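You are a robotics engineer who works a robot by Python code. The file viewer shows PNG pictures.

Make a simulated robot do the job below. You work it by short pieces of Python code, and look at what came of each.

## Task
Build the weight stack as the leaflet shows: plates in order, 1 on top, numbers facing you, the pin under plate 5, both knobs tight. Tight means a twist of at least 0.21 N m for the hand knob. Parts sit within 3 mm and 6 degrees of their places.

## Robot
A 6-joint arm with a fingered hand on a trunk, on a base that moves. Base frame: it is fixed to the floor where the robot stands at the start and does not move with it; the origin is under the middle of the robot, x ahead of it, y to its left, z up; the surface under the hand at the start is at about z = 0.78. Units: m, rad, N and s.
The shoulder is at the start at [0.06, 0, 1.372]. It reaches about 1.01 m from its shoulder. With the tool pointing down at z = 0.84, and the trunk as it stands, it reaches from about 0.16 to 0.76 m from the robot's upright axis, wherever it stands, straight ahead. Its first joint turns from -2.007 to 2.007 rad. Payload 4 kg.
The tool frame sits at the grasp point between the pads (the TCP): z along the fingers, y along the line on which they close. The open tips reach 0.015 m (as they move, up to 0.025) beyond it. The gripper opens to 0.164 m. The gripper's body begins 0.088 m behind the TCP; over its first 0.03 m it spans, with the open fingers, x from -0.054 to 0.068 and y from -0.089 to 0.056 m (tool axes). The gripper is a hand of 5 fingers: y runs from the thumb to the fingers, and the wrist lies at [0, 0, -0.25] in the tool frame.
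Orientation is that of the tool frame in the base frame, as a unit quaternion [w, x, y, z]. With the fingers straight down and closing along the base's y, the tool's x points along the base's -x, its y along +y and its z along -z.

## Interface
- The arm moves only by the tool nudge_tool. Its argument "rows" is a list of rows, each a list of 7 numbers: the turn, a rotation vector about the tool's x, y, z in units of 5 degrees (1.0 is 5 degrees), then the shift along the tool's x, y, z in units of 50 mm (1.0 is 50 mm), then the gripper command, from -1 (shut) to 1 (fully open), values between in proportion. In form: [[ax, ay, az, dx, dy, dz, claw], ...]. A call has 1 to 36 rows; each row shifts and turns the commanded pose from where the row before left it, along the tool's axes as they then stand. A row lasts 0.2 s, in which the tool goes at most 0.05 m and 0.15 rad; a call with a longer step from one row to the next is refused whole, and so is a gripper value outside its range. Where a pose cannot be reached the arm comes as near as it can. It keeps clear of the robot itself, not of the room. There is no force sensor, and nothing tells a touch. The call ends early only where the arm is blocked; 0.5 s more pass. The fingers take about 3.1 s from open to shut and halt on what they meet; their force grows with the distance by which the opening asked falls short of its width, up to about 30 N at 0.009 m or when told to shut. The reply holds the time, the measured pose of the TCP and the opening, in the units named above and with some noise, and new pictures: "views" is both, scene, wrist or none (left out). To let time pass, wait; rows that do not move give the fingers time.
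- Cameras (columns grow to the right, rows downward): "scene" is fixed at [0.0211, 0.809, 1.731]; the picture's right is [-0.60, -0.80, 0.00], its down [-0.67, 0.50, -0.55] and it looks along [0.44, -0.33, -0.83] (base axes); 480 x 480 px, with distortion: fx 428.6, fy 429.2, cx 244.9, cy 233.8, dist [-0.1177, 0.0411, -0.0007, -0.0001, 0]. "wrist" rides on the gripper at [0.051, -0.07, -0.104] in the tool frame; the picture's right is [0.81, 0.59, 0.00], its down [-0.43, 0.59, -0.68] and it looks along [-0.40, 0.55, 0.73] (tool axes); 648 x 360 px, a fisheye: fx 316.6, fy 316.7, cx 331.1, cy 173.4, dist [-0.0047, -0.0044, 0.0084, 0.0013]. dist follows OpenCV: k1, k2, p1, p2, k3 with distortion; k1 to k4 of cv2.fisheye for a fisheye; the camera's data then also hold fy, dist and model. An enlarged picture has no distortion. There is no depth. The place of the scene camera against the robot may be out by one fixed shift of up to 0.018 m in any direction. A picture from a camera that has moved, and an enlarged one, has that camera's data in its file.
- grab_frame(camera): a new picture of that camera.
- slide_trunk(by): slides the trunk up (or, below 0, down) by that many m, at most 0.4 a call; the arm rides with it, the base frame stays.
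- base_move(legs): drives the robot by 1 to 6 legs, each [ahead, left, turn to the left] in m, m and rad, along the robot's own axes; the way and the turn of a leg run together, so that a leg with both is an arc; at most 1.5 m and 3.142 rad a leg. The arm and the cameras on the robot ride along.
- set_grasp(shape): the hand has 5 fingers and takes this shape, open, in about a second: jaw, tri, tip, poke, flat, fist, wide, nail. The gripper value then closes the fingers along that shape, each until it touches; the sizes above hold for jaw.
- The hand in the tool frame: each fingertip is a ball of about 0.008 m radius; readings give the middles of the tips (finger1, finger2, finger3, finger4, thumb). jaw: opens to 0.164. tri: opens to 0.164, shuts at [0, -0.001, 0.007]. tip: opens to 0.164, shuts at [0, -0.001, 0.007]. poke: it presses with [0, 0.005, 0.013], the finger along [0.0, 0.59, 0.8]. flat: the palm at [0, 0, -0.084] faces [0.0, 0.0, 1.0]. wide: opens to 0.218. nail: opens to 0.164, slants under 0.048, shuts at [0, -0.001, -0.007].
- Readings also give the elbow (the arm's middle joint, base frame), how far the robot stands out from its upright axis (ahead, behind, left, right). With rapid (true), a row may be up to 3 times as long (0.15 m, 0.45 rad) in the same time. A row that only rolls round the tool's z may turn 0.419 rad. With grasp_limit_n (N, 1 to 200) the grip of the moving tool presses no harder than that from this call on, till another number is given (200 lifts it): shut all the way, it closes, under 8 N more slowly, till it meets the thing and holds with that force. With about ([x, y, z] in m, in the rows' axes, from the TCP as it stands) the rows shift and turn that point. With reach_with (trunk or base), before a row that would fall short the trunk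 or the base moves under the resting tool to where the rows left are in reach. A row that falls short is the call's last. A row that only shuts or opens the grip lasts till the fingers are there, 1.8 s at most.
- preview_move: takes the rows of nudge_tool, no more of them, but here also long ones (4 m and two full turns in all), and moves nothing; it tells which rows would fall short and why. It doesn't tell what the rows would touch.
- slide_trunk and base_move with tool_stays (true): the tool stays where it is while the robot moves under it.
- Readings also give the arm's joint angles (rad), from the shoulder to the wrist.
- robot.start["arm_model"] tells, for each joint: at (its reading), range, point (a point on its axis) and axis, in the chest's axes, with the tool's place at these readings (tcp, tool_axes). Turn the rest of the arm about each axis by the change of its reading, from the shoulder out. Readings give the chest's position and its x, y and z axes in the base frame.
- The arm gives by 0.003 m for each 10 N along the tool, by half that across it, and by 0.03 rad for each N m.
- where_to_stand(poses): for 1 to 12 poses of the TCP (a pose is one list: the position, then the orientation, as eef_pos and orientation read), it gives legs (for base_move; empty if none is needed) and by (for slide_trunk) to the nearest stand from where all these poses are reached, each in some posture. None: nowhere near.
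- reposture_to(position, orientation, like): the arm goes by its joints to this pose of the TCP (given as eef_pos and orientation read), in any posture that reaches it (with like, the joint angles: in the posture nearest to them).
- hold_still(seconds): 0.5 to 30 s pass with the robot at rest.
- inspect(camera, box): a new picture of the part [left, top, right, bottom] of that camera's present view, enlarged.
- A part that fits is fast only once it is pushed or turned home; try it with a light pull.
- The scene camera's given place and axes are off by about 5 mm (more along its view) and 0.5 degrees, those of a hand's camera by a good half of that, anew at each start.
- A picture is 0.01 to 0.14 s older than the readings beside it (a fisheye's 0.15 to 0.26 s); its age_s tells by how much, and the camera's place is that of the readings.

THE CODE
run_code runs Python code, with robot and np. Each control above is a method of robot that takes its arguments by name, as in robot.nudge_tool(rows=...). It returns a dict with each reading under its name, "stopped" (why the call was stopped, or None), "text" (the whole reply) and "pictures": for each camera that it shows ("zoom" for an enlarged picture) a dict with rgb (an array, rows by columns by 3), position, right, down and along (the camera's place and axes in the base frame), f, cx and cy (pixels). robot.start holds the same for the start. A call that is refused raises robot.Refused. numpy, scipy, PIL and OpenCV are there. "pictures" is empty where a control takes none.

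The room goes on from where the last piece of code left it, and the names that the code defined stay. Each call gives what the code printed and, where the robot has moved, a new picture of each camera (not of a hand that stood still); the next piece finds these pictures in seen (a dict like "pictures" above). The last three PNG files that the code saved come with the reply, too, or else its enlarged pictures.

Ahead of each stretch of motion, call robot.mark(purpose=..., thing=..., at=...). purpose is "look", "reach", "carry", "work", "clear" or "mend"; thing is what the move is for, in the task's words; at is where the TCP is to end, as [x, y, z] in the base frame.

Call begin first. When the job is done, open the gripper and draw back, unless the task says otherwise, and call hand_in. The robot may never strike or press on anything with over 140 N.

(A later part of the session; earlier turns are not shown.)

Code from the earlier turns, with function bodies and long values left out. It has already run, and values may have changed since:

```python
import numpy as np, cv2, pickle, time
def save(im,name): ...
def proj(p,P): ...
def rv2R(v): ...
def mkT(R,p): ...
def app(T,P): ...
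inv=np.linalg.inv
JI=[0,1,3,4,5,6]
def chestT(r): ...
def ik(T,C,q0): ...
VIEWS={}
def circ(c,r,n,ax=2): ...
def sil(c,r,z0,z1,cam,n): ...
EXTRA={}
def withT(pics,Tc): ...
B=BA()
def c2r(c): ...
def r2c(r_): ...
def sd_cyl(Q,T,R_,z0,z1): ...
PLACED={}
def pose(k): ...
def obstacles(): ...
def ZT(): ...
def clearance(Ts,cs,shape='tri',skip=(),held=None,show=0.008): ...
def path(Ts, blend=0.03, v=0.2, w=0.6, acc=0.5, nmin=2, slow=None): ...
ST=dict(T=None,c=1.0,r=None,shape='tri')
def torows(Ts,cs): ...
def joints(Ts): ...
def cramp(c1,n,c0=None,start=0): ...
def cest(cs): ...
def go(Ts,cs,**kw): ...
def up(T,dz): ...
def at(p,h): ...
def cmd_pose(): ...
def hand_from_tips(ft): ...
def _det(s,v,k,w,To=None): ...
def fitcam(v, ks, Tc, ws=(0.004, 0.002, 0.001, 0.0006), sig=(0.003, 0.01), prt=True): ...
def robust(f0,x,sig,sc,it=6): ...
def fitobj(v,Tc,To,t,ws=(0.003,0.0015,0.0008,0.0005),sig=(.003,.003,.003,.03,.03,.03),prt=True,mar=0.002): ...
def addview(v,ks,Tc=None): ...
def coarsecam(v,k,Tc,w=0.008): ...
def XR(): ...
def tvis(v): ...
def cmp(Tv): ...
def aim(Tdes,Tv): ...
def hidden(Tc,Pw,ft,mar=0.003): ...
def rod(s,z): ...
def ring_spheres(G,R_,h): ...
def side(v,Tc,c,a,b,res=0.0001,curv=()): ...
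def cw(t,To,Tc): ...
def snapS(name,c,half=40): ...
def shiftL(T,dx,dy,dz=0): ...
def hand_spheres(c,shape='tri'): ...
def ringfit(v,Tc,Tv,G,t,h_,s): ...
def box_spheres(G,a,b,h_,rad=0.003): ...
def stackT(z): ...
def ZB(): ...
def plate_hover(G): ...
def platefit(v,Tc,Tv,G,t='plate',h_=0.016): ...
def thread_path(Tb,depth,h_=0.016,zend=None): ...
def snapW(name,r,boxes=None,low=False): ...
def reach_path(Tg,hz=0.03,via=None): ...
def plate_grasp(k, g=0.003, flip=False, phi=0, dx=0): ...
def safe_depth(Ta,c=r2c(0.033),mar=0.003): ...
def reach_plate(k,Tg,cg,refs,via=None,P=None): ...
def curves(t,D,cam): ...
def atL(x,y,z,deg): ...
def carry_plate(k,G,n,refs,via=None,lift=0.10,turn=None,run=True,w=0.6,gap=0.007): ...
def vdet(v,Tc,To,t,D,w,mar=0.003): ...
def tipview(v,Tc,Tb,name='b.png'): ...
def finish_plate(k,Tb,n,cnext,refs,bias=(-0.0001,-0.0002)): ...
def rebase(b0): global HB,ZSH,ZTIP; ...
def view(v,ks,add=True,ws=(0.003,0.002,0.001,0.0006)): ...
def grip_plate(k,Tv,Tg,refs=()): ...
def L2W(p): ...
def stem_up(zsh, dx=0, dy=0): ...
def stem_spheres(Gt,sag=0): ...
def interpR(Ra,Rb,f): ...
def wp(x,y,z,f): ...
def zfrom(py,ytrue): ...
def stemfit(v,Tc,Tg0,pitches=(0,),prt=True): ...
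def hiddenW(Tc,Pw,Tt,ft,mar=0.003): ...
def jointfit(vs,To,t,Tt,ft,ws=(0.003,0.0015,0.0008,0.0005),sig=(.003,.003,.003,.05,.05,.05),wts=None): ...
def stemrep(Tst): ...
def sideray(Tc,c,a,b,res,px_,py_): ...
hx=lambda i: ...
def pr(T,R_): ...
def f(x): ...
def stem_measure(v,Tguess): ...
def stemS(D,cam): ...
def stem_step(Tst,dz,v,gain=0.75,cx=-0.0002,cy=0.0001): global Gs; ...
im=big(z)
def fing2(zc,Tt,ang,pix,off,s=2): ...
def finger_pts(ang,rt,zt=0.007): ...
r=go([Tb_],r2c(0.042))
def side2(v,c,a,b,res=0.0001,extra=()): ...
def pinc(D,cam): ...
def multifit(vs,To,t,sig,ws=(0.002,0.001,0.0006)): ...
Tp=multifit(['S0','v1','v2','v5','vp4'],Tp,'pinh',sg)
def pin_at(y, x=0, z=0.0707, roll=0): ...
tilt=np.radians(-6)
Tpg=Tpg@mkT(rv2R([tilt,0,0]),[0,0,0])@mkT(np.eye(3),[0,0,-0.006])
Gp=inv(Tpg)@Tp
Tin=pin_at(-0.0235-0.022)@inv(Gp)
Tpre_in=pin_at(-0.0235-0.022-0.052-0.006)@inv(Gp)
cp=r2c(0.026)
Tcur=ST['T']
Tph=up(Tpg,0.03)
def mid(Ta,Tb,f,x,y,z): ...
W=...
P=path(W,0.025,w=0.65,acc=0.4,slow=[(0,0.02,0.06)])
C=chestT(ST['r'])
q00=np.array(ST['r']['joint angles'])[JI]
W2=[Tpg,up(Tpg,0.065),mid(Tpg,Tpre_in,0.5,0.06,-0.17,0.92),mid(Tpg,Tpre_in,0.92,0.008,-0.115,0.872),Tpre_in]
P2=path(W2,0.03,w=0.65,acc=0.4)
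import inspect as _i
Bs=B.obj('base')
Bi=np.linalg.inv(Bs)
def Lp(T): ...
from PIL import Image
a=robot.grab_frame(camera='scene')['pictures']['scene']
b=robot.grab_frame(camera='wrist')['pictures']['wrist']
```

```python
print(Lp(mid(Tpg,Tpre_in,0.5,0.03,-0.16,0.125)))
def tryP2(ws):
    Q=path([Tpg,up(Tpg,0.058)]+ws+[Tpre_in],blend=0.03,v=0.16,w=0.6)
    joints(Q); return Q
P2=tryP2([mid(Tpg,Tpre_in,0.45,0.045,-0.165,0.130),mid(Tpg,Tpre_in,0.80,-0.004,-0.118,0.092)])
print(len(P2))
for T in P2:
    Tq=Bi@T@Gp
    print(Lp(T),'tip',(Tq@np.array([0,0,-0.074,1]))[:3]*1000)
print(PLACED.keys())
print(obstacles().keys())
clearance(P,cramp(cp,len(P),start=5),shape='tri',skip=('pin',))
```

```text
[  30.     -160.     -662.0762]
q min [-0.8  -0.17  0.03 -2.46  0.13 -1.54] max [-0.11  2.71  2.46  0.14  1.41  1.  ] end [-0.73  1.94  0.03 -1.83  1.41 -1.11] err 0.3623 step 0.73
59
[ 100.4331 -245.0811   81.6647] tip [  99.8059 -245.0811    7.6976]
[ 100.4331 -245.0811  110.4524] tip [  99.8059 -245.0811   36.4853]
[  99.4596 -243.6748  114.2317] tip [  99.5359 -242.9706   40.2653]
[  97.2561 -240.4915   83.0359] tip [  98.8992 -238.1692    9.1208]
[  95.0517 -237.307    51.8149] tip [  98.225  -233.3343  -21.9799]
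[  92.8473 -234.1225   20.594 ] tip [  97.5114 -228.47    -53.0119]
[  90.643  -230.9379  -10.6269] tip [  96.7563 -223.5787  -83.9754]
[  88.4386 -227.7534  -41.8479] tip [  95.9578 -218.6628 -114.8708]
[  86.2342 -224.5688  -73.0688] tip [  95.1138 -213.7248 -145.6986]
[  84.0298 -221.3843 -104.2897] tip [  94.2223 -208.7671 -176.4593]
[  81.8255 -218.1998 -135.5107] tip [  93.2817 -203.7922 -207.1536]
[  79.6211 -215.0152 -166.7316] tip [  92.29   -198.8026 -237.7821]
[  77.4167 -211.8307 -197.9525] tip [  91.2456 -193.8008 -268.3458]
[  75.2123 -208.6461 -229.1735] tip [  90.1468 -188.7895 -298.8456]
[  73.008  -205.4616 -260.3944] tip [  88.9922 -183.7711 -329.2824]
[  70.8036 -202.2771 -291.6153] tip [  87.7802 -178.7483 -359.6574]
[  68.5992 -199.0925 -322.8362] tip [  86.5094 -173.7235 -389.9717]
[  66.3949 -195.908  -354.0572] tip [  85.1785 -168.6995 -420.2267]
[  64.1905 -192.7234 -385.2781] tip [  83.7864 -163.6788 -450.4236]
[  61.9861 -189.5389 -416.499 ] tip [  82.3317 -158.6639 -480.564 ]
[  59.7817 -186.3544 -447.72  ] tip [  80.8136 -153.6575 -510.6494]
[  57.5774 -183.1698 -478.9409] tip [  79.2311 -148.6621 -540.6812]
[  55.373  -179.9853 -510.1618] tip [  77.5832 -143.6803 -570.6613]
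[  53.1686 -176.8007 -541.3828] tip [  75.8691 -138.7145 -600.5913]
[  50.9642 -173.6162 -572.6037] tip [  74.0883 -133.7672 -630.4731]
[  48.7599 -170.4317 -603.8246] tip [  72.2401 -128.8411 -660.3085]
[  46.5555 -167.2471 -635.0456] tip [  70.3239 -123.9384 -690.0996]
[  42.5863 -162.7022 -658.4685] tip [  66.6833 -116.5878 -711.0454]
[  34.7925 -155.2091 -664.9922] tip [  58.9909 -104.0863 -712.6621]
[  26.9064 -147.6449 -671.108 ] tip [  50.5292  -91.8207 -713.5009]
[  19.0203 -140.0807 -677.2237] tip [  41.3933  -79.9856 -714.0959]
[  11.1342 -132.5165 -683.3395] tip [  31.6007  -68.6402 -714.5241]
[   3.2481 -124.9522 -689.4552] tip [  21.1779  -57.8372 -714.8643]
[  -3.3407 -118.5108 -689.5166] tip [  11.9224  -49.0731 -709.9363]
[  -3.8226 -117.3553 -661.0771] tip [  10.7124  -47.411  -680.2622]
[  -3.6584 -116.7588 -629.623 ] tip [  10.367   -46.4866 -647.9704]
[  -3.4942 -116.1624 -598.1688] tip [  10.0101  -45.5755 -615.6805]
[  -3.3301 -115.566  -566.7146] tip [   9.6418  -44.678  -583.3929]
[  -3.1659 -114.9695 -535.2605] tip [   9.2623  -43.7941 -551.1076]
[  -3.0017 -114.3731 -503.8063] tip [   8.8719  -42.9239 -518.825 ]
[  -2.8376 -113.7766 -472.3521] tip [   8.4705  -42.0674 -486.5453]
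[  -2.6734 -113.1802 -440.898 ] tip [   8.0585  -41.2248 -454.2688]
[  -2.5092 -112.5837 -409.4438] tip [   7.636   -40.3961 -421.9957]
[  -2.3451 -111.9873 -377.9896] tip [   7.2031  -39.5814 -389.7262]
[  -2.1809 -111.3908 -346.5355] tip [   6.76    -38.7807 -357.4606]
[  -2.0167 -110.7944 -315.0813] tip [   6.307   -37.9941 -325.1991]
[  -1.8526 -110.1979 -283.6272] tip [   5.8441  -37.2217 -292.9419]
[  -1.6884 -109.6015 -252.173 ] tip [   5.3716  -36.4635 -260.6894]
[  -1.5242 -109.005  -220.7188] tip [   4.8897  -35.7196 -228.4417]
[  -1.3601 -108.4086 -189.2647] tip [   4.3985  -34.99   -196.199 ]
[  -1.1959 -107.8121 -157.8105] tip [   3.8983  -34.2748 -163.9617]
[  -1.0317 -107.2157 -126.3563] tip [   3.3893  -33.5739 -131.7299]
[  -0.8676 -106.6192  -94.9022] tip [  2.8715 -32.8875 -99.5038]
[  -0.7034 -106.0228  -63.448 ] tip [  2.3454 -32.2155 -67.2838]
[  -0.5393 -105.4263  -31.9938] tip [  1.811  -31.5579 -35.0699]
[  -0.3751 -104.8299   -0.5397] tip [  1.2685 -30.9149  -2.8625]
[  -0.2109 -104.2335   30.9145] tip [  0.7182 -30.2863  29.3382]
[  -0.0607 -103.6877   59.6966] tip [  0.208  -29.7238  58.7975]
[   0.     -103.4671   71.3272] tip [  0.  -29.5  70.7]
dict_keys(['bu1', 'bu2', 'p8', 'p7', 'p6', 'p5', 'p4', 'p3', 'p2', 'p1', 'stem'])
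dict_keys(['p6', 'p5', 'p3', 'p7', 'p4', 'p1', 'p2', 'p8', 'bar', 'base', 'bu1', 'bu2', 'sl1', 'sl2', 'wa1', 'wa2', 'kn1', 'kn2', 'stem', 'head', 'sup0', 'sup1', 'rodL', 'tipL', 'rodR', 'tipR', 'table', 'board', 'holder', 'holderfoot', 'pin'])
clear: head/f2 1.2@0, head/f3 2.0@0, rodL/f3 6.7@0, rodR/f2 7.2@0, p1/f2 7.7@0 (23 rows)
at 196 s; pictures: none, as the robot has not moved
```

```python
print(ZB())
P2=tryP2([mid(Tpg,Tpre_in,0.45,0.040,-0.165,ZB()+0.128),mid(Tpg,Tpre_in,0.80,-0.012,-0.116,ZB()+0.090)])
print(len(P2))
for T in P2:
    Tq=Bi@T@Gp
    print(Lp(T),'tip',(Tq@np.array([0,0,-0.074,1]))[:3]*1000)
clearance(P2,[r2c(0.019)]*len(P2),shape='held',skip=('pin',))
```

```text
0.7870761920649546
q min [-0.76 -0.2   2.33 -2.5   0.71 -1.54] max [-0.11  0.5   2.55  0.14  1.39 -0.05] end [-0.63  0.5   2.55 -2.5   1.39 -0.06] err 0.0000 step 0.19
21
[ 100.4331 -245.0811   81.692 ] tip [  99.8059 -245.0811    7.7248]
[ 100.4331 -245.0811  110.5325] tip [  99.8059 -245.0811   36.5653]
[  97.0645 -240.6174  128.0217] tip [  98.6463 -238.3596   54.1033]
[  89.4921 -230.583   128.0262] tip [  95.7643 -223.032    54.7106]
[  81.9177 -220.546   128.0222] tip [  92.4477 -207.4591   55.9848]
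[  74.3433 -210.509   128.0182] tip [  88.6377 -191.722    57.9165]
[  66.7689 -200.472   128.0142] tip [  84.2819 -175.9002   60.4786]
[  59.1945 -190.435   128.0102] tip [  79.3355 -160.0743   63.6355]
[  51.62   -180.398   128.0061] tip [  73.7618 -144.325    67.343 ]
[  44.0456 -170.361   128.0021] tip [  67.533  -128.7319   71.5495]
[  36.0961 -161.3213  125.1472] tip [  60.2551 -114.3699   73.3453]
[  27.7165 -153.4252  119.0236] tip [  51.8639 -101.4592   72.2479]
[  19.337  -145.5291  112.9001] tip [ 42.7897 -88.9262  71.456 ]
[  10.9574 -137.6329  106.7765] tip [ 33.0419 -76.8355  70.8951]
[   2.5778 -129.7368  100.653 ] tip [ 22.6399 -65.2457  70.4877]
[  -5.8018 -121.8406   94.5295] tip [ 11.6116 -54.2082  70.1543]
[ -10.8475 -115.1806   88.649 ] tip [  3.328  -45.0028  70.057 ]
[  -7.735  -111.5456   83.3634] tip [  2.6584 -39.454   70.4672]
[  -4.351  -108.0113   78.0976] tip [  1.769  -34.6642  70.7304]
[  -1.2526 -104.7754   73.2764] tip [  0.5745 -30.871   70.7593]
[   0.     -103.4671   71.3272] tip [  0.  -29.5  70.7]
clear: all over 8 mm (21 rows)
at 196 s; pictures: none, as the robot has not moved
```

```python
robot.mark(purpose='clear',thing='stem',at=[float(x) for x in P[3][:3,3]])
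cs=cramp(cp,len(P),start=5)
print(np.round(cs,2))
robot.mark(purpose='reach',thing='pin',at=[float(x) for x in Tph[:3,3]])
r=go(P+[Tph,Tph],list(cs)+[cp,cp],views='both')
snapW('pin0',r)
print(r['fingertips'])
Image.fromarray(r['pictures']['wrist']['rgb']).resize((1296,720),Image.LANCZOS).save('/tmp/b.png')
```

```text
[-0.17 -0.17 -0.17 -0.17 -0.17 -0.56 -0.56 -0.56 -0.56 -0.56 -0.56 -0.56 -0.56 -0.56 -0.56 -0.56 -0.56 -0.56 -0.56 -0.56 -0.56 -0.56 -0.56]
Traceback (most recent call last):
  File "code98", line 5, in <module>
    r=go(P+[Tph,Tph],list(cs)+[cp,cp],views='both')
TypeError: __main__.Robot.__getattr__.<locals>.call() got multiple values for keyword argument 'views'
at 196 s; pictures: none, as the robot has not moved
```

```python
c=snapW.__code__; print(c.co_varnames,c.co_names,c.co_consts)
r=go(P+[Tph,Tph],list(cs)+[cp,cp])
print(r['fingertips'])
snapW('pin0',r)
```

```text
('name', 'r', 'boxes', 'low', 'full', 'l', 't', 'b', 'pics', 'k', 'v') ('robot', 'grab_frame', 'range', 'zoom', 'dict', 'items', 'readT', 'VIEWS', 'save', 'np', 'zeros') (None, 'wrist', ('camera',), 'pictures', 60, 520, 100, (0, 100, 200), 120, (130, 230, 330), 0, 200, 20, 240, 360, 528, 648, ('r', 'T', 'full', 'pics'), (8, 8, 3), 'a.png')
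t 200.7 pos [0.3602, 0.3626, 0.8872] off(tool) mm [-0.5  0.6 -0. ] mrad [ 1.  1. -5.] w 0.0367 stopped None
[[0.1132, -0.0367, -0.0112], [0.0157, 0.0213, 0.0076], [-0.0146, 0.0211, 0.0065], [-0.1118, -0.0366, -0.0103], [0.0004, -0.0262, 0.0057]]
at 201 s; pictures: scene, wrist, a.png
```

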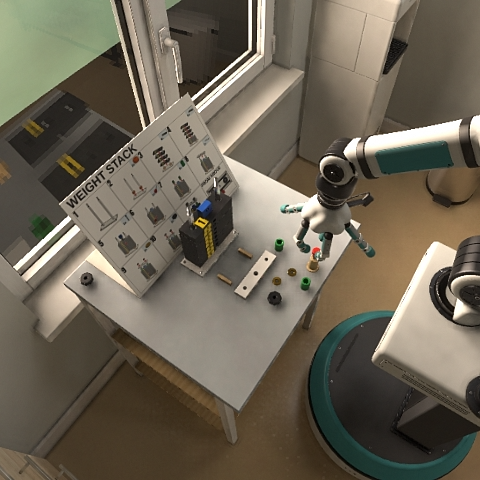

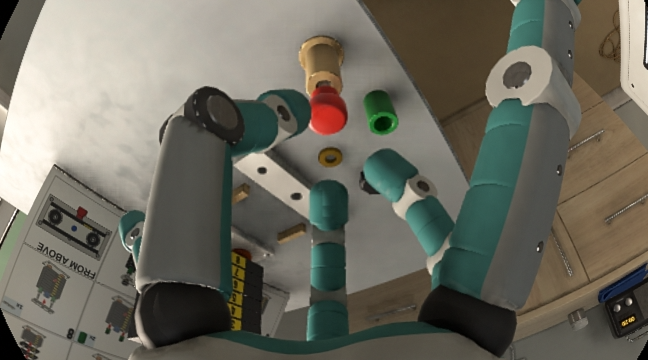

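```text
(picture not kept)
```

```python
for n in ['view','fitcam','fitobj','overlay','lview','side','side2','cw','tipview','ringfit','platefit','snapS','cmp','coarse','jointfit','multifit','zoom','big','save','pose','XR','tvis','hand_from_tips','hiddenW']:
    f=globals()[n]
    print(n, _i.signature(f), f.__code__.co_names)
print(EXTRA.keys()); 
print(list(VIEWS.keys())[-12:])
print(type(B), [x for x in dir(B) if not x.startswith('_')])
```

```text
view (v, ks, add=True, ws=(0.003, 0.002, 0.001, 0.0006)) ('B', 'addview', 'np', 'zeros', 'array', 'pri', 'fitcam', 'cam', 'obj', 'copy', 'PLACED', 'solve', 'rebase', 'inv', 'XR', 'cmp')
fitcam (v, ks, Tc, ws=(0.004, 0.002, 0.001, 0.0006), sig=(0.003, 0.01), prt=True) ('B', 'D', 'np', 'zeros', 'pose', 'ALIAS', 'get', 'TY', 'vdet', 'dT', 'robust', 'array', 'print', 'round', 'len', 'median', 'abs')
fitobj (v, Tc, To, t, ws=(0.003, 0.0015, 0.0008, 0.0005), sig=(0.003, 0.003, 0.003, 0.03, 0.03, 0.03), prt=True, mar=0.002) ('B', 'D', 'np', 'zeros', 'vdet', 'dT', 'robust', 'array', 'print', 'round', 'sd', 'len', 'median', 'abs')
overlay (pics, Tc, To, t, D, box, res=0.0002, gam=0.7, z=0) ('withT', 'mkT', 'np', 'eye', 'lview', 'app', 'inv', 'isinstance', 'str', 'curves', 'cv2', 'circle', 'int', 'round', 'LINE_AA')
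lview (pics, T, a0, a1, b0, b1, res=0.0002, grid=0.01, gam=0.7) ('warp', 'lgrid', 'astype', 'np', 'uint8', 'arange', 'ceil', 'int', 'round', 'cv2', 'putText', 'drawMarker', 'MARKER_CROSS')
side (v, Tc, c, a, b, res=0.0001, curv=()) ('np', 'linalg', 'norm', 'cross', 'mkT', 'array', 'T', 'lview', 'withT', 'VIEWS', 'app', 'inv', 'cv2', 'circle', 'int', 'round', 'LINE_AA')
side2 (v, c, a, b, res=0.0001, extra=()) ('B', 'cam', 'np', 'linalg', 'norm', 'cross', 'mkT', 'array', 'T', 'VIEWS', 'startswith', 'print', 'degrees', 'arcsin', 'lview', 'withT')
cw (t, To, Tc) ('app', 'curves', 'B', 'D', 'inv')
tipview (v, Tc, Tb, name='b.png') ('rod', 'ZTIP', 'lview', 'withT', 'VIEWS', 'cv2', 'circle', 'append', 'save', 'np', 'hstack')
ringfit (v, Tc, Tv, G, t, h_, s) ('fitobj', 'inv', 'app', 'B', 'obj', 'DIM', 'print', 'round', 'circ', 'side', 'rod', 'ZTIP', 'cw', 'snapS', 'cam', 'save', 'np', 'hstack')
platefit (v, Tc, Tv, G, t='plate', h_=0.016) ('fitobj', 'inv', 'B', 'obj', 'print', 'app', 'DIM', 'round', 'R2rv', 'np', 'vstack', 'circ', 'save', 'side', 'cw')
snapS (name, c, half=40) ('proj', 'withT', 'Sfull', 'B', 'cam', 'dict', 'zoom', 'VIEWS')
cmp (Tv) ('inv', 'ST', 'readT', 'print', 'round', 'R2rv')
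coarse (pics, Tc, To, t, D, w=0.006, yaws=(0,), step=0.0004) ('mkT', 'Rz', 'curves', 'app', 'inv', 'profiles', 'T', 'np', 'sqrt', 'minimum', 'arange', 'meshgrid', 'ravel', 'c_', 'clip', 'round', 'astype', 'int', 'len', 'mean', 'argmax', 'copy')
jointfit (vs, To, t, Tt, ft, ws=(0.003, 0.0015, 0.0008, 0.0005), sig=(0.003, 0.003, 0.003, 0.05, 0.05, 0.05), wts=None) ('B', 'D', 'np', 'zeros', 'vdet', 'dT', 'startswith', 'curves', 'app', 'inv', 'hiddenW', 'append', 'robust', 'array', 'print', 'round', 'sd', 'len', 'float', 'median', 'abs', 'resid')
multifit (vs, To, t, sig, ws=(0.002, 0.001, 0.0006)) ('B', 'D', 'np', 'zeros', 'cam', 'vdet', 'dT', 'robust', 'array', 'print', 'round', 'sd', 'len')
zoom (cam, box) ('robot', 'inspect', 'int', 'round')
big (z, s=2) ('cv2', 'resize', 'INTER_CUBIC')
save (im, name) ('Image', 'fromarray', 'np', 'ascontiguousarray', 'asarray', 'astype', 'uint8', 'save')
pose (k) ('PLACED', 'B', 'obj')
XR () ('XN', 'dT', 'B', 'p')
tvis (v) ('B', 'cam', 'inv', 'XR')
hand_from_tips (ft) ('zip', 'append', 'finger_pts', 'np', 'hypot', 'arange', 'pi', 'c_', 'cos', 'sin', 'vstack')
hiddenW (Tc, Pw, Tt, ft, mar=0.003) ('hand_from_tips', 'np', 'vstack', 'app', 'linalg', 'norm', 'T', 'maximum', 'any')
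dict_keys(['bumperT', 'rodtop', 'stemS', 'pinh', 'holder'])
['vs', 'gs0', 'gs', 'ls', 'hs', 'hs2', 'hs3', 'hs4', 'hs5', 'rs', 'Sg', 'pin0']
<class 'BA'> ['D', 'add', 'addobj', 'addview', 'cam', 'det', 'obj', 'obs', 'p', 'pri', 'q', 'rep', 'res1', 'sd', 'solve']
at 201 s; pictures: none, as the robot has not moved
```

```python
Tc,Tv=view('pin0',['sl2','wa1','bar','base'],add=False)
print(EXTRA['pinh'] if not callable(EXTRA['pinh']) else 'callable')
Tp2=fitobj('pin0',Tc,Tp,'pinh',sig=(0.003,0.003,0.0007,0.01,0.01,0.001))
print(type(Tp2))
Tp2_=Tp2[0] if isinstance(Tp2,tuple) else Tp2
print(Lp(Tp2_),Lp(Tp))
im=side('pin0',Tc,Tp[:3,3]-np.array([0,0,0.025]),0.035,0.045,0.0001,curv=cw('pinh',Tp2_,Tc))
save(im,'a.png')
```

```text
cam fit pin0 [ 1.   0.9  0.8 -1.5 -2.4  2.1] n 136 med 0.15
seen-cmd (tool) mm [-1.7  1.2 -0.3] mrad [ 1.   0.3 -0.9] | read-cmd [-0.5  0.6 -0. ] [ 1.  1. -5.]
callable
obj fit pinh [-1.   0.2  0.  -2.   1.4 -0. ] +- [1.7 0.8 0.7 9.1 9.6 1. ] n 12 med 0.05
<class 'numpy.ndarray'>
[  98.8084 -244.9217   70.0675] [  99.8059 -245.0811   70.0648]
Traceback (most recent call last):
  File "code101", line 7, in <module>
    im=side('pin0',Tc,Tp[:3,3]-np.array([0,0,0.025]),0.035,0.045,0.0001,curv=cw('pinh',Tp2_,Tc))
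  File "code26", line 9, in side
    Pl=app(inv(Tp),Pw);k=cam[2]/(cam[2]-Pl[:,2]);Q=cam+(Pl-cam)*k[:,None]
                                        ~~^^^^^
IndexError: too many indices for array: array is 1-dimensional, but 2 were indexed
at 201 s; pictures: none, as the robot has not moved
```

```python
im=side('pin0',Tc,Tp[:3,3]-np.array([0,0,0.025]),0.035,0.045,0.0001,curv=[cw('pinh',Tp2_,Tc)])
save(im,'a.png')
print(inv(Tv)@Tp2_)
print(inv(Tph)@Tp)
```

```text
[[ 0.0009 -1.     -0.0018  0.0015]
 [-0.9948 -0.0011  0.1021 -0.0026]
 [-0.1021  0.0017 -0.9948  0.0303]
 [ 0.      0.      0.      1.    ]]
[[-0.     -1.      0.     -0.    ]
 [-0.9945  0.      0.1045 -0.0025]
 [-0.1045 -0.     -0.9945  0.0299]
 [ 0.      0.      0.      1.    ]]
at 201 s; pictures: a.png
```

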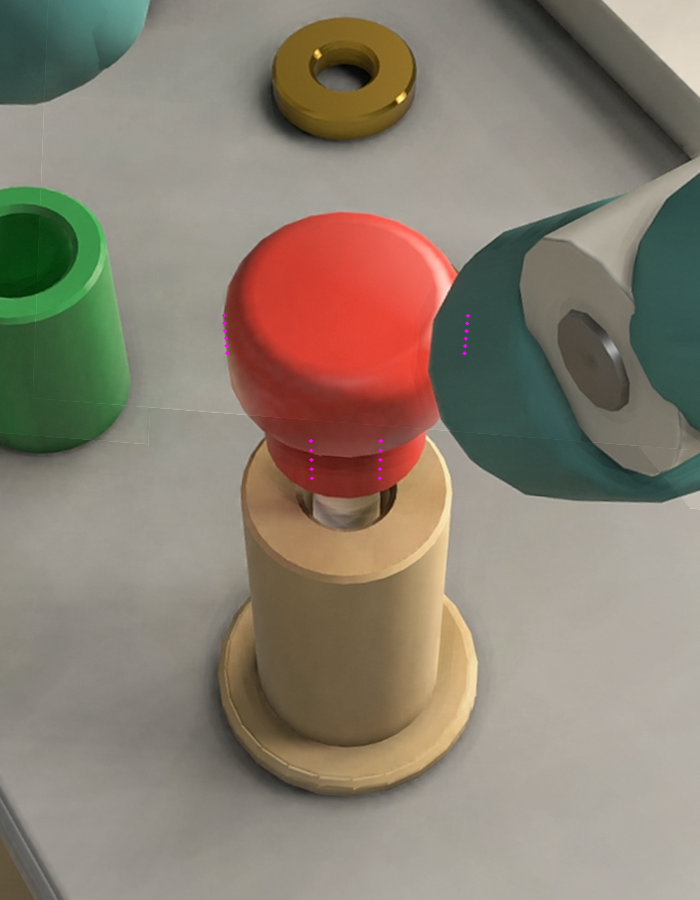

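```python
Tg=Tpg@mkT(np.eye(3),np.array([0.0012,0,0.0003])) if mkT.__code__.co_varnames[0] in('R','Rm') else None
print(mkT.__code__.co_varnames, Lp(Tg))
Pd=path([ST['T'],Tg],v=0.08)
print(len(Pd))
robot.mark(purpose='reach',thing='pin',at=[float(x) for x in Tg[:3,3]])
r=go(Pd+[Tg],[cp]*(len(Pd)-1)+[r2c(0.023),-1],grasp_limit_n=22)
print(r['fingertips'])
snapW('pin1',r)
```

```text
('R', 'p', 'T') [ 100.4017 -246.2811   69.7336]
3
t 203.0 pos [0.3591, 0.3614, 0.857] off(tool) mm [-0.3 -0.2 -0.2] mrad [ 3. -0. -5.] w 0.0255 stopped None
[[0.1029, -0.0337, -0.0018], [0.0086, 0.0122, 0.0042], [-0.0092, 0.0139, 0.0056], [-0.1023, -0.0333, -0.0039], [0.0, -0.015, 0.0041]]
at 203 s; pictures: scene, wrist, a.png
```

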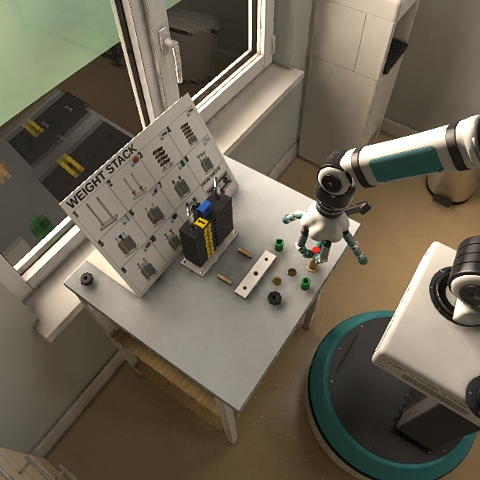

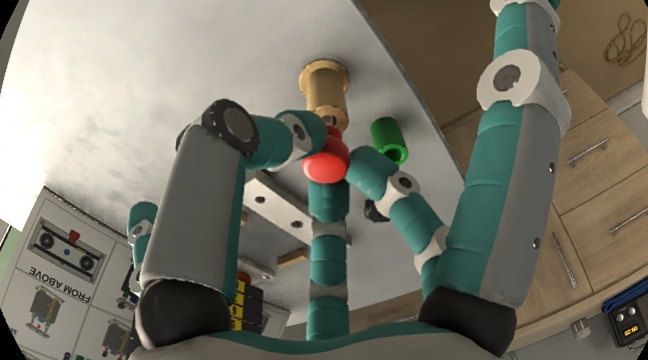

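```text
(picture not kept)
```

```python
Tc,Tv=view('pin1',['sl2','bar','base'],add=False)
im=side('pin1',Tc,Tp[:3,3]-np.array([0,0,0.020]),0.04,0.05,0.0001,curv=[cw('pinh',Tp2_,Tc)])
save(im,'a.png')
snapS('Spin1',Tp[:3,3],30)
im=side('Spin1',B.cam('S0'),Tp[:3,3]-np.array([0,0,0.020]),0.05,0.06,0.00015,curv=[cw('pinh',Tp2_,B.cam('S0'))])
save(im,'b.png')
```

```text
cam fit pin1 [-0.4 -1.1  0.8 -0.5 -1.9 -0.1] n 53 med 0.08
seen-cmd (tool) mm [-2.1 -1.7  0.5] mrad [ 1.7 -1.  -3.5] | read-cmd [-0.3 -0.2 -0.2] [ 3. -0. -5.]
at 203 s; pictures: a.png, b.png
```

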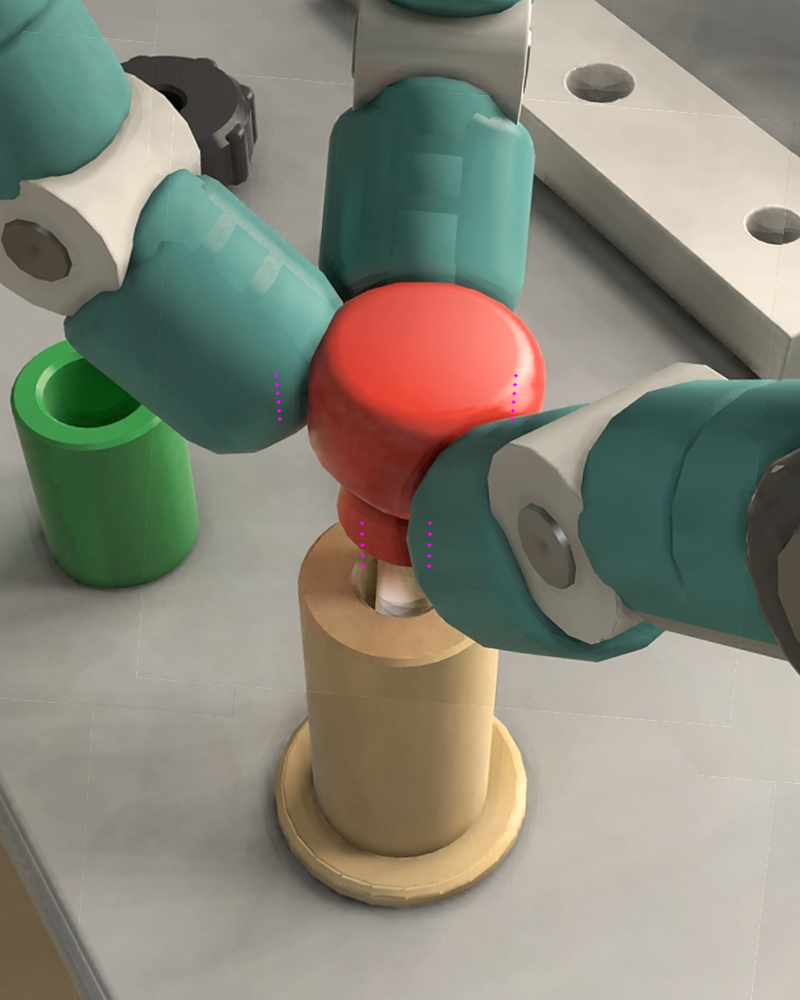

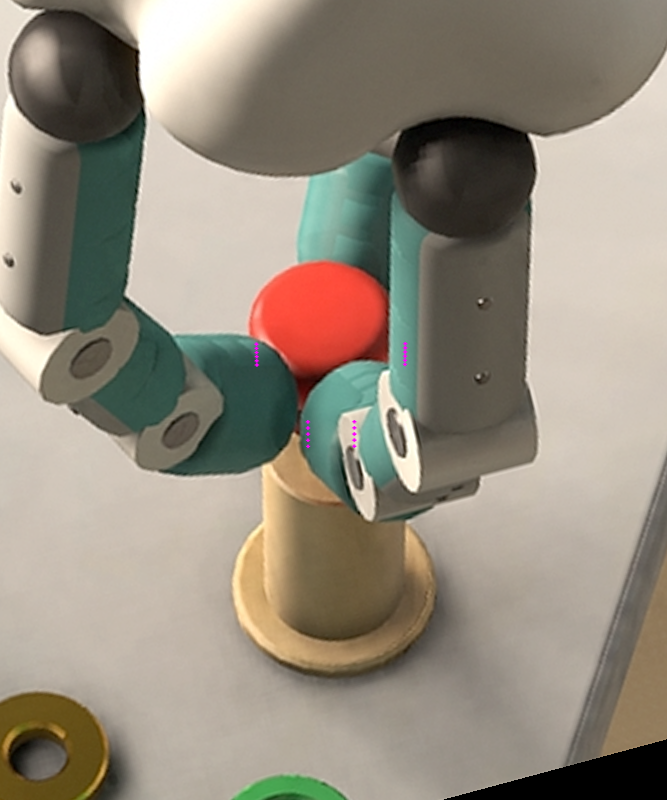

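```python
Tl=shiftL(ST['T'],0.0040,0.0,0.056)
print(Lp(Tl))
Pl=path([ST['T'],Tl],v=0.07)
print(len(Pl))
robot.mark(purpose='carry',thing='pin',at=[float(x) for x in Tl[:3,3]])
r=go(Pl+[Tl],-1)
print(r['fingertips'])
snapW('pin2',r)
Tc,Tv=view('pin2',['sl2','bar','base'],add=False)
c_=Tv[:3,3]-np.array([0,0,0.035])
save(side('pin2',Tc,c_,0.04,0.07,0.00015),'a.png')
snapS('Spin2',c_,35)
save(side('Spin2',B.cam('S0'),c_,0.05,0.08,0.0002),'b.png')
```

```text
[ 104.4017 -246.2811  125.7336]
5
t 204.6 pos [0.3624, 0.3587, 0.9121] off(tool) mm [-2.5  0.1  0.7] mrad [ 3. -0. -5.] w 0.025 stopped None
[[0.0915, -0.0296, 0.0045], [0.0086, 0.0122, 0.0042], [-0.009, 0.0135, 0.0047], [-0.089, -0.0294, 0.0043], [0.0, -0.015, 0.0041]]
cam fit pin2 [ 0.9  0.1  0.6 -2.1 -1.5 -0.4] n 74 med 0.15
seen-cmd (tool) mm [-2.3 -0.6 -0.6] mrad [ 0.1 -0.4 -2. ] | read-cmd [-2.5  0.1  0.7] [ 3. -0. -5.]
at 205 s; pictures: scene, wrist, a.png, b.png
```

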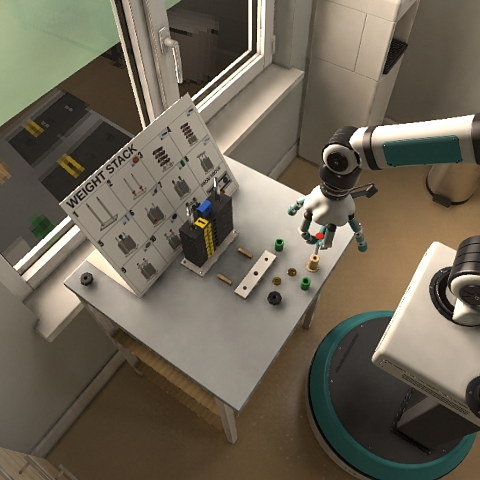

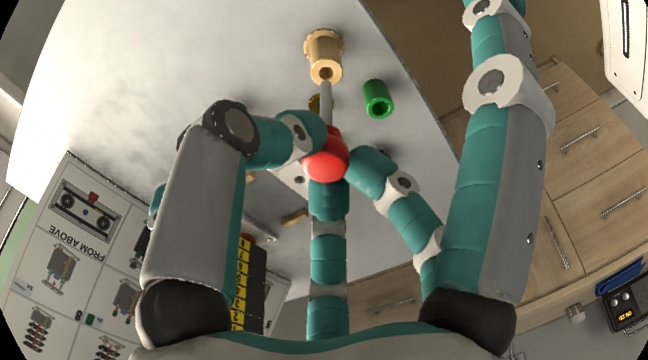

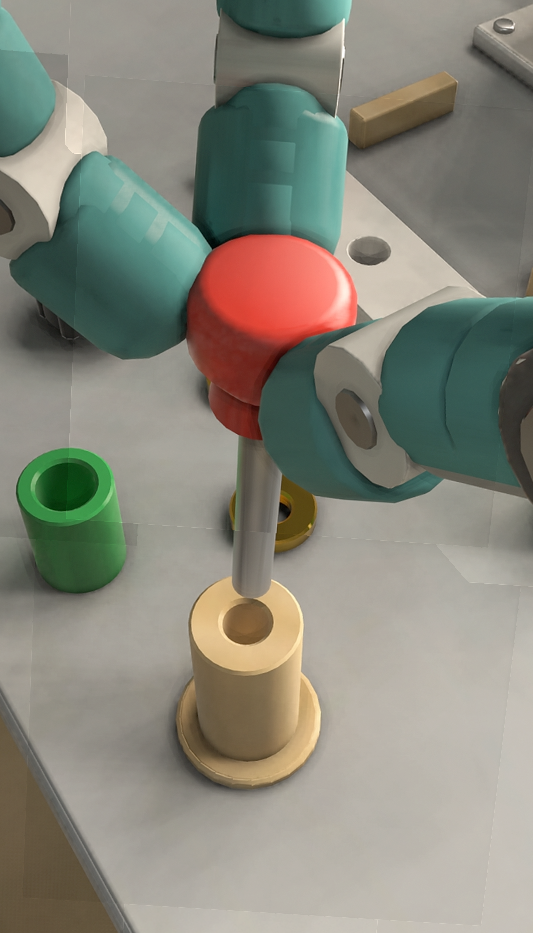

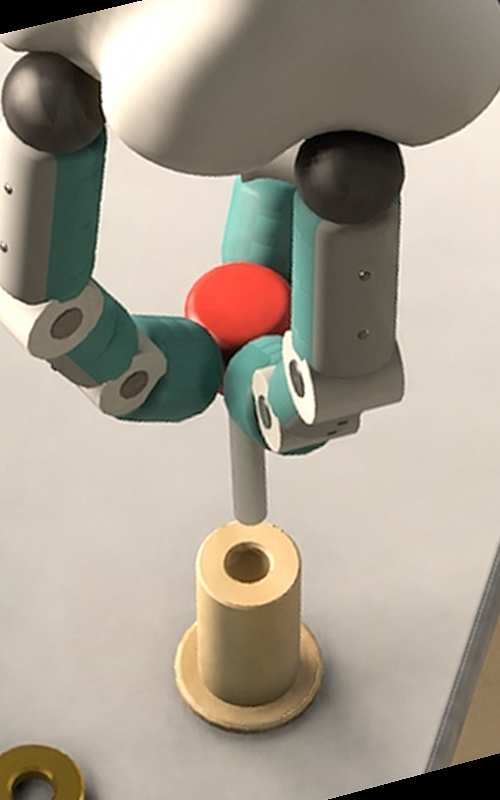

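```python
f=EXTRA['pinh']; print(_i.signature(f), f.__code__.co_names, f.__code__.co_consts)
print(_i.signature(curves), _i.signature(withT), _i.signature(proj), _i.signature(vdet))
o=curves('pinh',B.D(),app(inv(Tp2_),Tc[:3,3][None])[0]) 
print(type(o), [ (np.shape(x)) for x in o]); print(o)
print(VIEWS['Spin2'].keys(), VIEWS['pin2'].keys(), len(VIEWS['pin2']['pics']), VIEWS['pin2']['pics'][0].keys())
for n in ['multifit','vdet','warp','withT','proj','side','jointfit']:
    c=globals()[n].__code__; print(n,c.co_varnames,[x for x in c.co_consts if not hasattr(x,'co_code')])
```

```text
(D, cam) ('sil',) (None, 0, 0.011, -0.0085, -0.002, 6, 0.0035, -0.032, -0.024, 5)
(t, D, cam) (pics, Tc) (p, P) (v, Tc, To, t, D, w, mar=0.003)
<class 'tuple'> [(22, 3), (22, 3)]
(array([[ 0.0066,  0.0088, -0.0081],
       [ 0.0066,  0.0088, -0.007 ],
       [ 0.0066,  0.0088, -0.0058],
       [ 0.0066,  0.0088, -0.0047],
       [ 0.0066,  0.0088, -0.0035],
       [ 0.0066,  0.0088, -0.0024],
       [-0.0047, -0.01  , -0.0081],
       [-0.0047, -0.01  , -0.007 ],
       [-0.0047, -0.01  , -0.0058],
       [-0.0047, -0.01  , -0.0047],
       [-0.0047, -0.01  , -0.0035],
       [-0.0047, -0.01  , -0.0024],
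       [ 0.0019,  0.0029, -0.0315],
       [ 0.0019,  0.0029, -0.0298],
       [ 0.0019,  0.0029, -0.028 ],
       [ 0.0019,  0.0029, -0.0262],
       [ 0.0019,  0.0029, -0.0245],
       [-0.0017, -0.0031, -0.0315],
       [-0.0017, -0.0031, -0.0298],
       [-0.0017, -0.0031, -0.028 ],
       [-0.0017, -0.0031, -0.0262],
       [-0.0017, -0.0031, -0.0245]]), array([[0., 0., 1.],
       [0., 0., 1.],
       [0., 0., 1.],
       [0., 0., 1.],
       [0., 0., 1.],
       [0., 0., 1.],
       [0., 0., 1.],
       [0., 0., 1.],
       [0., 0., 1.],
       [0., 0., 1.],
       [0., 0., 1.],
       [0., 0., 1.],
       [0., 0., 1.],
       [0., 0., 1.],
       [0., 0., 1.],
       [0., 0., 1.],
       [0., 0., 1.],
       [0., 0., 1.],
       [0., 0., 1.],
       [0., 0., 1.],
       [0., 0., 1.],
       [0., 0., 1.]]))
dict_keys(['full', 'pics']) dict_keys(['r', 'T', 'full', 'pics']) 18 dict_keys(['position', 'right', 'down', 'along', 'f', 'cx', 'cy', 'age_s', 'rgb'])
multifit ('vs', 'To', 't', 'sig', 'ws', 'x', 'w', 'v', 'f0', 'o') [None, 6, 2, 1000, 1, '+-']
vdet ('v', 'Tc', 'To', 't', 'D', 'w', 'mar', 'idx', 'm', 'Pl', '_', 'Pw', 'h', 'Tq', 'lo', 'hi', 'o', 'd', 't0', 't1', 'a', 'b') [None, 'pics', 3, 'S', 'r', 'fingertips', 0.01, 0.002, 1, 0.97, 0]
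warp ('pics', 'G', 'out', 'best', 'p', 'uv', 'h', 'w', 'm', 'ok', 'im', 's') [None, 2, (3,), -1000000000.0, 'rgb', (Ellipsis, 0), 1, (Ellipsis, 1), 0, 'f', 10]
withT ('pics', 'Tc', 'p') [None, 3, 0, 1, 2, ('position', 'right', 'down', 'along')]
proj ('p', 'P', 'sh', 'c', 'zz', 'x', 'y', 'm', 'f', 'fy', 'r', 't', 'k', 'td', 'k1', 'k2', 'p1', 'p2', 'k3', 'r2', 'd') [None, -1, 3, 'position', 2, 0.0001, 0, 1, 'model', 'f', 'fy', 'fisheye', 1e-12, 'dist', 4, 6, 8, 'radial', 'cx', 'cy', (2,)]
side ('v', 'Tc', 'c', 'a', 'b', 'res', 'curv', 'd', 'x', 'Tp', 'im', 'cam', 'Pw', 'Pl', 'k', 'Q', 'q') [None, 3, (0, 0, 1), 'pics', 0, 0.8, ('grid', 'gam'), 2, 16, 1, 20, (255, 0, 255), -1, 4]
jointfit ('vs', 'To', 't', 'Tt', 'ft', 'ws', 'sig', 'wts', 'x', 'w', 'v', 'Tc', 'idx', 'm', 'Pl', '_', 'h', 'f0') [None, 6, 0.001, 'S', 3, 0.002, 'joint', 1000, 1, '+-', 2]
at 205 s; pictures: none, as the robot has not moved
```

```python
def sray(Tc,c,a,b,res,px,py):
    d=Tc[:3,3]-c; d=d/np.linalg.norm(d); x=np.cross([0,0,1],d); x/=np.linalg.norm(x); y=np.cross(d,x)
    p=c+x*(-a+px*res)+y*(b-py*res); u=p-Tc[:3,3]; return Tc[:3,3].copy(),u/np.linalg.norm(u)
def tri2(rs):
    A=sum(np.eye(3)-np.outer(u,u) for o,u in rs); b=sum((np.eye(3)-np.outer(u,u))@o for o,u in rs)
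    p=np.linalg.solve(A,b); return p,[np.linalg.norm(np.cross(p-o,u))*1000 for o,u in rs]
Ts_=B.cam('S0')
tip,e1=tri2([sray(Tc,c_,.04,.07,.00015,251.5,587),sray(Ts_,c_,.05,.08,.0002,251,513)])
hd,e2=tri2([sray(Tc,c_,.04,.07,.00015,275,277),sray(Ts_,c_,.05,.08,.0002,237,297)])
ho,e3=tri2([sray(Tc,c_,.04,.07,.00015,247,622),sray(Ts_,c_,.05,.08,.0002,247.5,563)])
print(app(Bi,np.array([tip,hd,ho]))*1000,e1,e2,e3,np.linalg.norm(tip-hd))
print(app(inv(Tv),np.array([tip,hd]))*1000)
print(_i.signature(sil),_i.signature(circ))
```

```text
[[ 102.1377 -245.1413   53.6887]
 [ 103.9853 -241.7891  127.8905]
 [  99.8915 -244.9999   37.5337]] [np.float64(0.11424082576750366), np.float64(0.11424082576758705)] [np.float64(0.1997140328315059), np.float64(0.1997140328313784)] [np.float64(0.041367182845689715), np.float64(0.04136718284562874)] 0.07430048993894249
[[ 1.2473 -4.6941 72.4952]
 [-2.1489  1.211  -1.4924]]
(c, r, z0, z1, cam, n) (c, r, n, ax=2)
at 205 s; pictures: none, as the robot has not moved
```

```python
def _pinF(D,cam):
    a=sil(np.zeros(3),0.011,-0.0085,-0.002,cam,6); b=sil(np.zeros(3),0.0035,-0.071,-0.026,cam,24)
    return a,b
print(type(sil(np.zeros(3),0.011,-0.0085,-0.002,np.array([.1,0,.1]),6)), type(EXTRA['pinh'](B.D(),np.array([.1,0,.1]))))
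o=EXTRA['pinh'](B.D(),np.array([.1,0,.1])); print(len(o),[type(x) for x in o],[np.shape(x) for x in o])
print([np.shape(x) for x in sil(np.zeros(3),0.011,-0.0085,-0.002,np.array([.1,0,.1]),6)], [np.shape(x) for x in circ(np.zeros(3),0.011,12)])
```

```text
<class 'list'> <class 'list'>
4 [<class 'tuple'>, <class 'tuple'>, <class 'tuple'>, <class 'tuple'>] [(2, 6, 3), (2, 6, 3), (2, 5, 3), (2, 5, 3)]
[(2, 6, 3), (2, 6, 3)] [(12, 3), (12, 3)]
at 205 s; pictures: none, as the robot has not moved
```

```python
def _pinF(D,cam):
    return sil(np.zeros(3),0.011,-0.0085,-0.002,cam,6)+sil(np.zeros(3),0.0035,-0.071,-0.026,cam,24)
EXTRA['pinF']=_pinF
def axT(hd,tip):
    z=(hd-tip)/np.linalg.norm(hd-tip); x=np.cross([0,1.,0],z); x/=np.linalg.norm(x)
    return mkT(np.array([x,np.cross(z,x),z]).T,hd)
Tq0=axT(hd,tip)
try:
    Tq=jointfit([('pin2',Tc),('Spin2',Ts_)],Tq0,'pinF',Tv,r['fingertips'],ws=(0.001,0.0007,0.0005),sig=(0.002,0.002,0.0005,0.03,0.03,0.001))
except Exception as e:
    import traceback; traceback.print_exc(); Tq=Tq0
def pinends(T): return app(T,np.array([[0,0,0],[0,0,-0.0743]]))
print(app(inv(Tv),pinends(Tq))*1000)
save(np.hstack([side('pin2',Tc,c_,0.03,0.06,0.00015,curv=[cw('pinF',Tq,Tc)]),side('Spin2',Ts_,c_,0.03,0.06,0.00015,curv=[cw('pinF',Tq,Ts_)])]),'a.png')
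```

```text
joint [-0.3 -0.2  0.  10.1 -2.9  0. ] +- [0.2 0.4 0.5 7.7 2.9 1. ] [(38, 0.03), (31, 0.06)]
[[-1.7685  1.145  -1.5184]
 [ 1.1794 -4.1258 72.5358]]
at 205 s; pictures: a.png
```

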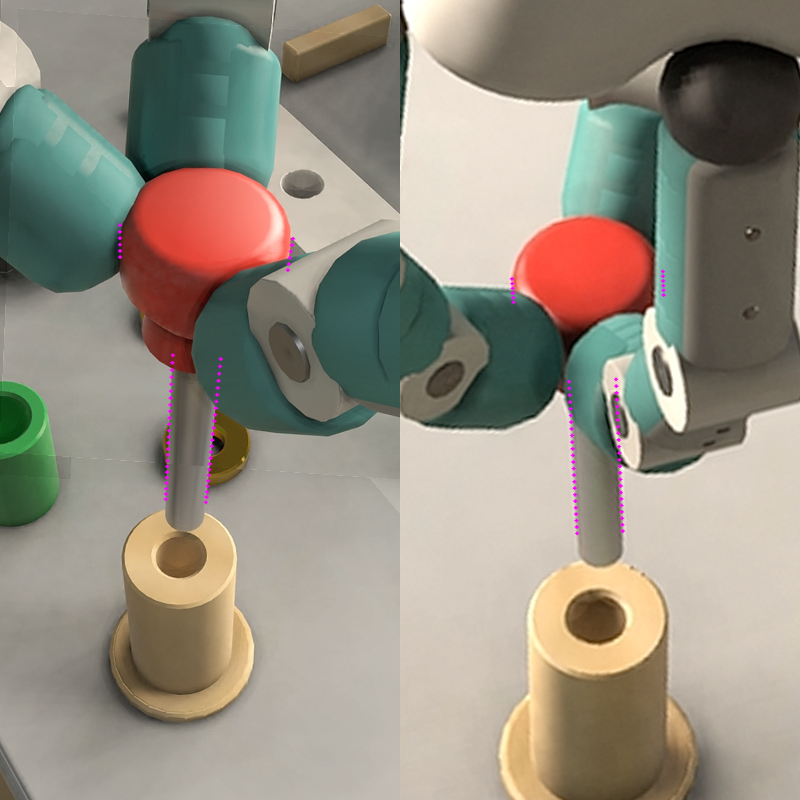

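```python
PLACED['pin']=Tq
Gp2=inv(Tv)@Tq
hdT,tipT=pinends(Gp2)
def pinT(tipL,roll=0.0,dirL=(0,1,0),hdT_=None,tipT_=None):
    h_=hdT if hdT_ is None else hdT_; t_=tipT if tipT_ is None else tipT_
    d=(t_-h_)/np.linalg.norm(t_-h_); y=np.array([0,1.,0]); y=y-d*(y@d); y/=np.linalg.norm(y)
    A=np.array([np.cross(y,d),y,d]).T
    D_=np.array(dirL,float); D_/=np.linalg.norm(D_); Y=np.array([np.sin(roll),0,-np.cos(roll)]); Y=Y-D_*(Y@D_); Y/=np.linalg.norm(Y)
    Bm=np.array([np.cross(Y,D_),Y,D_]).T
    R=Bm@A.T
    return Bs@mkT(R,np.array(tipL)-R@t_)
for roll in (-0.5,-0.25,0,0.25,0.5):
    Ta=pinT([0,-0.0295,0.0707],roll); Tb=pinT([0,0.0285,0.0707],roll)
    print(roll,Lp(Ta),(Bi@Ta)[:3,2])
    Q=path([ST['T'],mid(Tpg,Ta,0.45,0.040,-0.165,ZB()+0.128),mid(Tpg,Ta,0.80,-0.012,-0.116,ZB()+0.090),Ta],blend=0.03,v=0.16,w=0.6)
    joints(Q+path([Ta,Tb]))
    clearance([Ta,Tb],[r2c(0.016)]*2,shape='held',skip=('pin',),show=0.015)
```

```text
-0.5 [   1.9913 -102.1353   70.7852] [-0.0689  0.9967 -0.0431]
q min [-0.7  -0.25  2.34 -2.73  0.54 -1.52] max [-0.12  0.58  2.57  0.1   1.41  0.48] end [-0.47  0.58  2.43 -2.73  1.41  0.45] err 0.0131 step 0.29
clear: p4/th 5.5@1, p5/th 6.3@1, p6/f2 7.1@1, bar/f2 7.3@0, p1/f4 7.8@1, p7/f2 7.8@1, p6/f3 8.0@1, p5/f3 8.7@1, sl2/wrist 9.4@1, bar/palm 10.9@1, p2/f4 11.0@1, p3/th 11.0@1, kn1/palm 11.2@0, p5/f2 11.4@1, p7/f3 12.9@1, sl2/palm 14.6@0, p6/th 14.9@1 (2 rows)
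-0.25 [   1.9083 -102.1353   71.2753] [-0.0561  0.9967 -0.0588]
q min [-0.73 -0.23  2.34 -2.71  0.62 -1.52] max [-0.12  0.57  2.57  0.1   1.41  0.23] end [-0.48  0.57  2.43 -2.71  1.38  0.19] err 0.0091 step 0.24
clear: p4/th 5.5@1, p5/th 6.8@1, p6/f2 7.1@1, p6/f3 7.9@1, p7/f2 8.3@1, p5/f3 9.4@1, p3/th 9.8@1, p2/f4 10.3@1, p3/f4 10.5@1, p5/f2 10.6@1, p7/f3 11.1@1, kn1/palm 11.5@0, bar/f2 11.5@0, p1/f4 11.7@1, bar/palm 12.6@1, sup1/f2 13.5@1, sl2/wrist 13.6@1 (2 rows)
0 [   1.7067 -102.1353   71.7295] [-0.0398  0.9967 -0.0709]
q min [-0.75 -0.21  2.34 -2.68  0.7  -1.52] max [-0.12  0.56  2.57  0.09  1.41 -0.02] end [-0.49  0.56  2.43 -2.68  1.36 -0.07] err 0.0056 step 0.19
clear: p4/th 5.5@1, p5/th 7.1@1, p6/f2 7.1@1, p6/f3 7.9@1, p3/th 9.2@1, p7/f2 9.3@1, p5/f2 9.5@1, p7/f3 9.9@1, p5/f3 10.2@1, kn1/palm 12.1@0, bar/palm 14.2@1, p3/f1 14.2@1, p4/f1 14.3@1, p3/f4 14.9@1 (2 rows)
0.25 [   1.3989 -102.1353   72.1197] [-0.021   0.9967 -0.0785]
q min [-0.78 -0.2   2.33 -2.65  0.77 -1.52] max [-0.13  0.55  2.56  0.09  1.41 -0.27] end [-0.5   0.55  2.43 -2.65  1.35 -0.33] err 0.0033 step 0.16
clear: p4/th 5.6@1, p2/f1 5.9@1, p5/th 7.0@1, p6/f2 7.1@1, p3/f1 7.4@1, p1/f1 7.8@1, p6/f3 7.9@1, p5/f2 8.4@1, p7/f3 9.2@1, p3/th 9.3@1, p5/f3 10.9@1, p7/f2 11.0@1, bar/f3 13.3@0, kn1/palm 13.5@0 (2 rows)
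0.5 [   1.0042 -102.1353   72.4217] [-0.0009  0.9967 -0.0813]
q min [-0.8  -0.2   2.32 -2.61  0.85 -1.52] max [-0.13  0.55  2.55  0.09  1.41 -0.53] end [-0.52  0.55  2.42 -2.61  1.34 -0.59] err 0.0021 step 0.14
clear: p1/f1 0.9@1, p2/f1 5.0@1, p4/th 5.6@1, p5/th 6.7@1, p6/f2 7.1@1, p5/f2 7.8@1, p6/f3 7.9@1, p7/f3 9.0@1, p3/th 10.0@1, bar/f3 10.6@0, p5/f3 11.3@1, kn1/palm 13.2@0, p7/f2 13.4@1, p4/f2 14.7@1 (2 rows)
at 205 s; pictures: none, as the robot has not moved
```

```python
RL=0.12
Ta=pinT([0,-0.0295,0.0707],RL,(0,1,-0.032)); Tb=pinT([0,0.0285,0.0707],RL)
Q=path([ST['T'],mid(Tpg,Ta,0.45,0.040,-0.165,ZB()+0.128),mid(Tpg,Ta,0.80,-0.014,-0.116,ZB()+0.092),Ta],blend=0.03,v=0.16,w=0.6)
print(joints(Q+path([Ta,Tb]))[-14:])
clearance(Q,[r2c(0.016)]*len(Q),shape='held',skip=('pin',),show=0.015)
for T in Q: print(Lp(T),app(Bi@T,tipT[None])[0]*1000)
```

```text
q min [-0.76 -0.21  2.34 -2.66  0.73 -1.52] max [-0.13  0.56  2.57  0.09  1.39 -0.16] end [-0.5   0.56  2.43 -2.66  1.35 -0.19] err 0.0021 step 0.18
[[-0.6878 -0.0331  2.4438 -1.3063  0.7425 -0.6642]
 [-0.7171  0.0178  2.4616 -1.4828  0.7736 -0.5486]
 [-0.739   0.0748  2.4763 -1.6499  0.8199 -0.4457]
 [-0.7534  0.1374  2.4873 -1.805   0.8802 -0.3592]
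 [-0.7597  0.2051  2.4939 -1.9476  0.9527 -0.2912]
 [-0.7491  0.2674  2.5099 -2.0904  1.0347 -0.2357]
 [-0.7165  0.3241  2.5385 -2.2405  1.1293 -0.19  ]
 [-0.6722  0.3884  2.5593 -2.3847  1.2369 -0.165 ]
 [-0.6229  0.4561  2.5656 -2.5093  1.3438 -0.1638]
 [-0.6001  0.4848  2.5656 -2.5599  1.3886 -0.1687]
 [-0.5811  0.4893  2.5534 -2.5822  1.3833 -0.1708]
 [-0.5427  0.5171  2.502  -2.6193  1.3724 -0.1797]
 [-0.5086  0.5455  2.4488 -2.6522  1.3601 -0.188 ]
 [-0.4965  0.5566  2.4279 -2.6639  1.355  -0.1911]]
clear: all over 15 mm (20 rows)
[ 101.5555 -242.689   125.8338] [  99.9244 -242.2263   53.1909]
[  94.5074 -233.7936  126.0818] [  97.2585 -229.0607   53.6257]
[  86.7995 -224.0655  126.353 ] [  93.98   -214.3779   54.698 ]
[  79.0916 -214.3374  126.6243] [  90.2627 -199.4645   56.3829]
[  71.3837 -204.6093  126.8956] [  86.0513 -184.3924   58.6607]
[  63.6759 -194.8812  127.1668] [  81.2973 -169.2357   61.5037]
[  55.968  -185.1531  127.4381] [  75.9598 -154.0694   64.8762]
[  48.2601 -175.425   127.7093] [  70.0061 -138.9691   68.7353]
[  40.5014 -165.8815  127.4903] [  63.3609 -124.1938   72.5409]
[  32.2857 -158.      122.8571] [  55.6026 -111.2933   72.3135]
[  23.9762 -150.4599  117.3175] [ 47.0881 -99.0166  71.4995]
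[  15.6666 -142.9197  111.7778] [ 37.9139 -87.0879  70.9401]
[   7.3571 -135.3796  106.2381] [ 28.0922 -75.568   70.5662]
[  -0.9524 -127.8395  100.6984] [ 17.6439 -64.5122  70.3062]
[  -9.262  -120.2993   95.1587] [  6.5986 -53.969   70.087 ]
[ -12.187  -114.3897   89.9461] [  0.3787 -45.6107  70.1619]
[  -8.0046 -110.6322   85.1653] [  0.7528 -39.9928  70.5624]
[  -3.8115 -106.878    80.3851] [  0.677  -34.9923  70.7854]
[   0.0227 -103.4451   76.0141] [  0.2546 -30.9721  70.7746]
[   1.5711 -102.0589   74.249 ] [  0.  -29.5  70.7]
at 205 s; pictures: none, as the robot has not moved
```

```python
Ta=pinT([0,-0.029,0.0707],RL,(0.035,1,-0.025))
Q=path([ST['T'],mid(Tpg,Ta,0.45,0.040,-0.165,ZB()+0.128),mid(Tpg,Ta,0.80,-0.016,-0.116,ZB()+0.092),Ta],blend=0.03,v=0.16,w=0.6)
print(joints(Q+path([Ta,Tb]))[-10:])
clearance(Q,[r2c(0.016)]*len(Q),shape='held',skip=('pin',),show=0.015)
print(robot.preview_move(rows=torows(Q,[-1]*len(Q)))['text'])
```

```text
q min [-0.78 -0.2   2.34 -2.66  0.75 -1.52] max [-0.13  0.56  2.55  0.09  1.39 -0.17] end [-0.5   0.56  2.43 -2.66  1.35 -0.19] err 0.0000 step 0.17
[[-0.7766  0.2209  2.4731 -1.8982  0.9731 -0.3099]
 [-0.7686  0.283   2.4883 -2.0362  1.0518 -0.2552]
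 [-0.7394  0.3396  2.5168 -2.1818  1.1428 -0.2083]
 [-0.6991  0.4033  2.5379 -2.3219  1.2466 -0.1803]
 [-0.6519  0.4663  2.5498 -2.4472  1.3496 -0.1736]
 [-0.6301  0.4925  2.5524 -2.4978  1.3924 -0.1764]
 [-0.6092  0.501   2.5363 -2.5231  1.3882 -0.1789]
 [-0.5587  0.5237  2.4926 -2.5854  1.3757 -0.1847]
 [-0.5129  0.5473  2.4464 -2.6429  1.3611 -0.1895]
 [-0.4965  0.5566  2.4279 -2.6639  1.355  -0.1911]]
clear: all over 15 mm (20 rows)
every row is in reach
fingertips at the last pose, as now bent (base frame): [[0.5, 0.425, 0.901], [0.469, 0.496, 0.85], [0.464, 0.513, 0.847], [0.44, 0.594, 0.879], [0.468, 0.508, 0.876]]
at 205 s; pictures: scene, wrist
```

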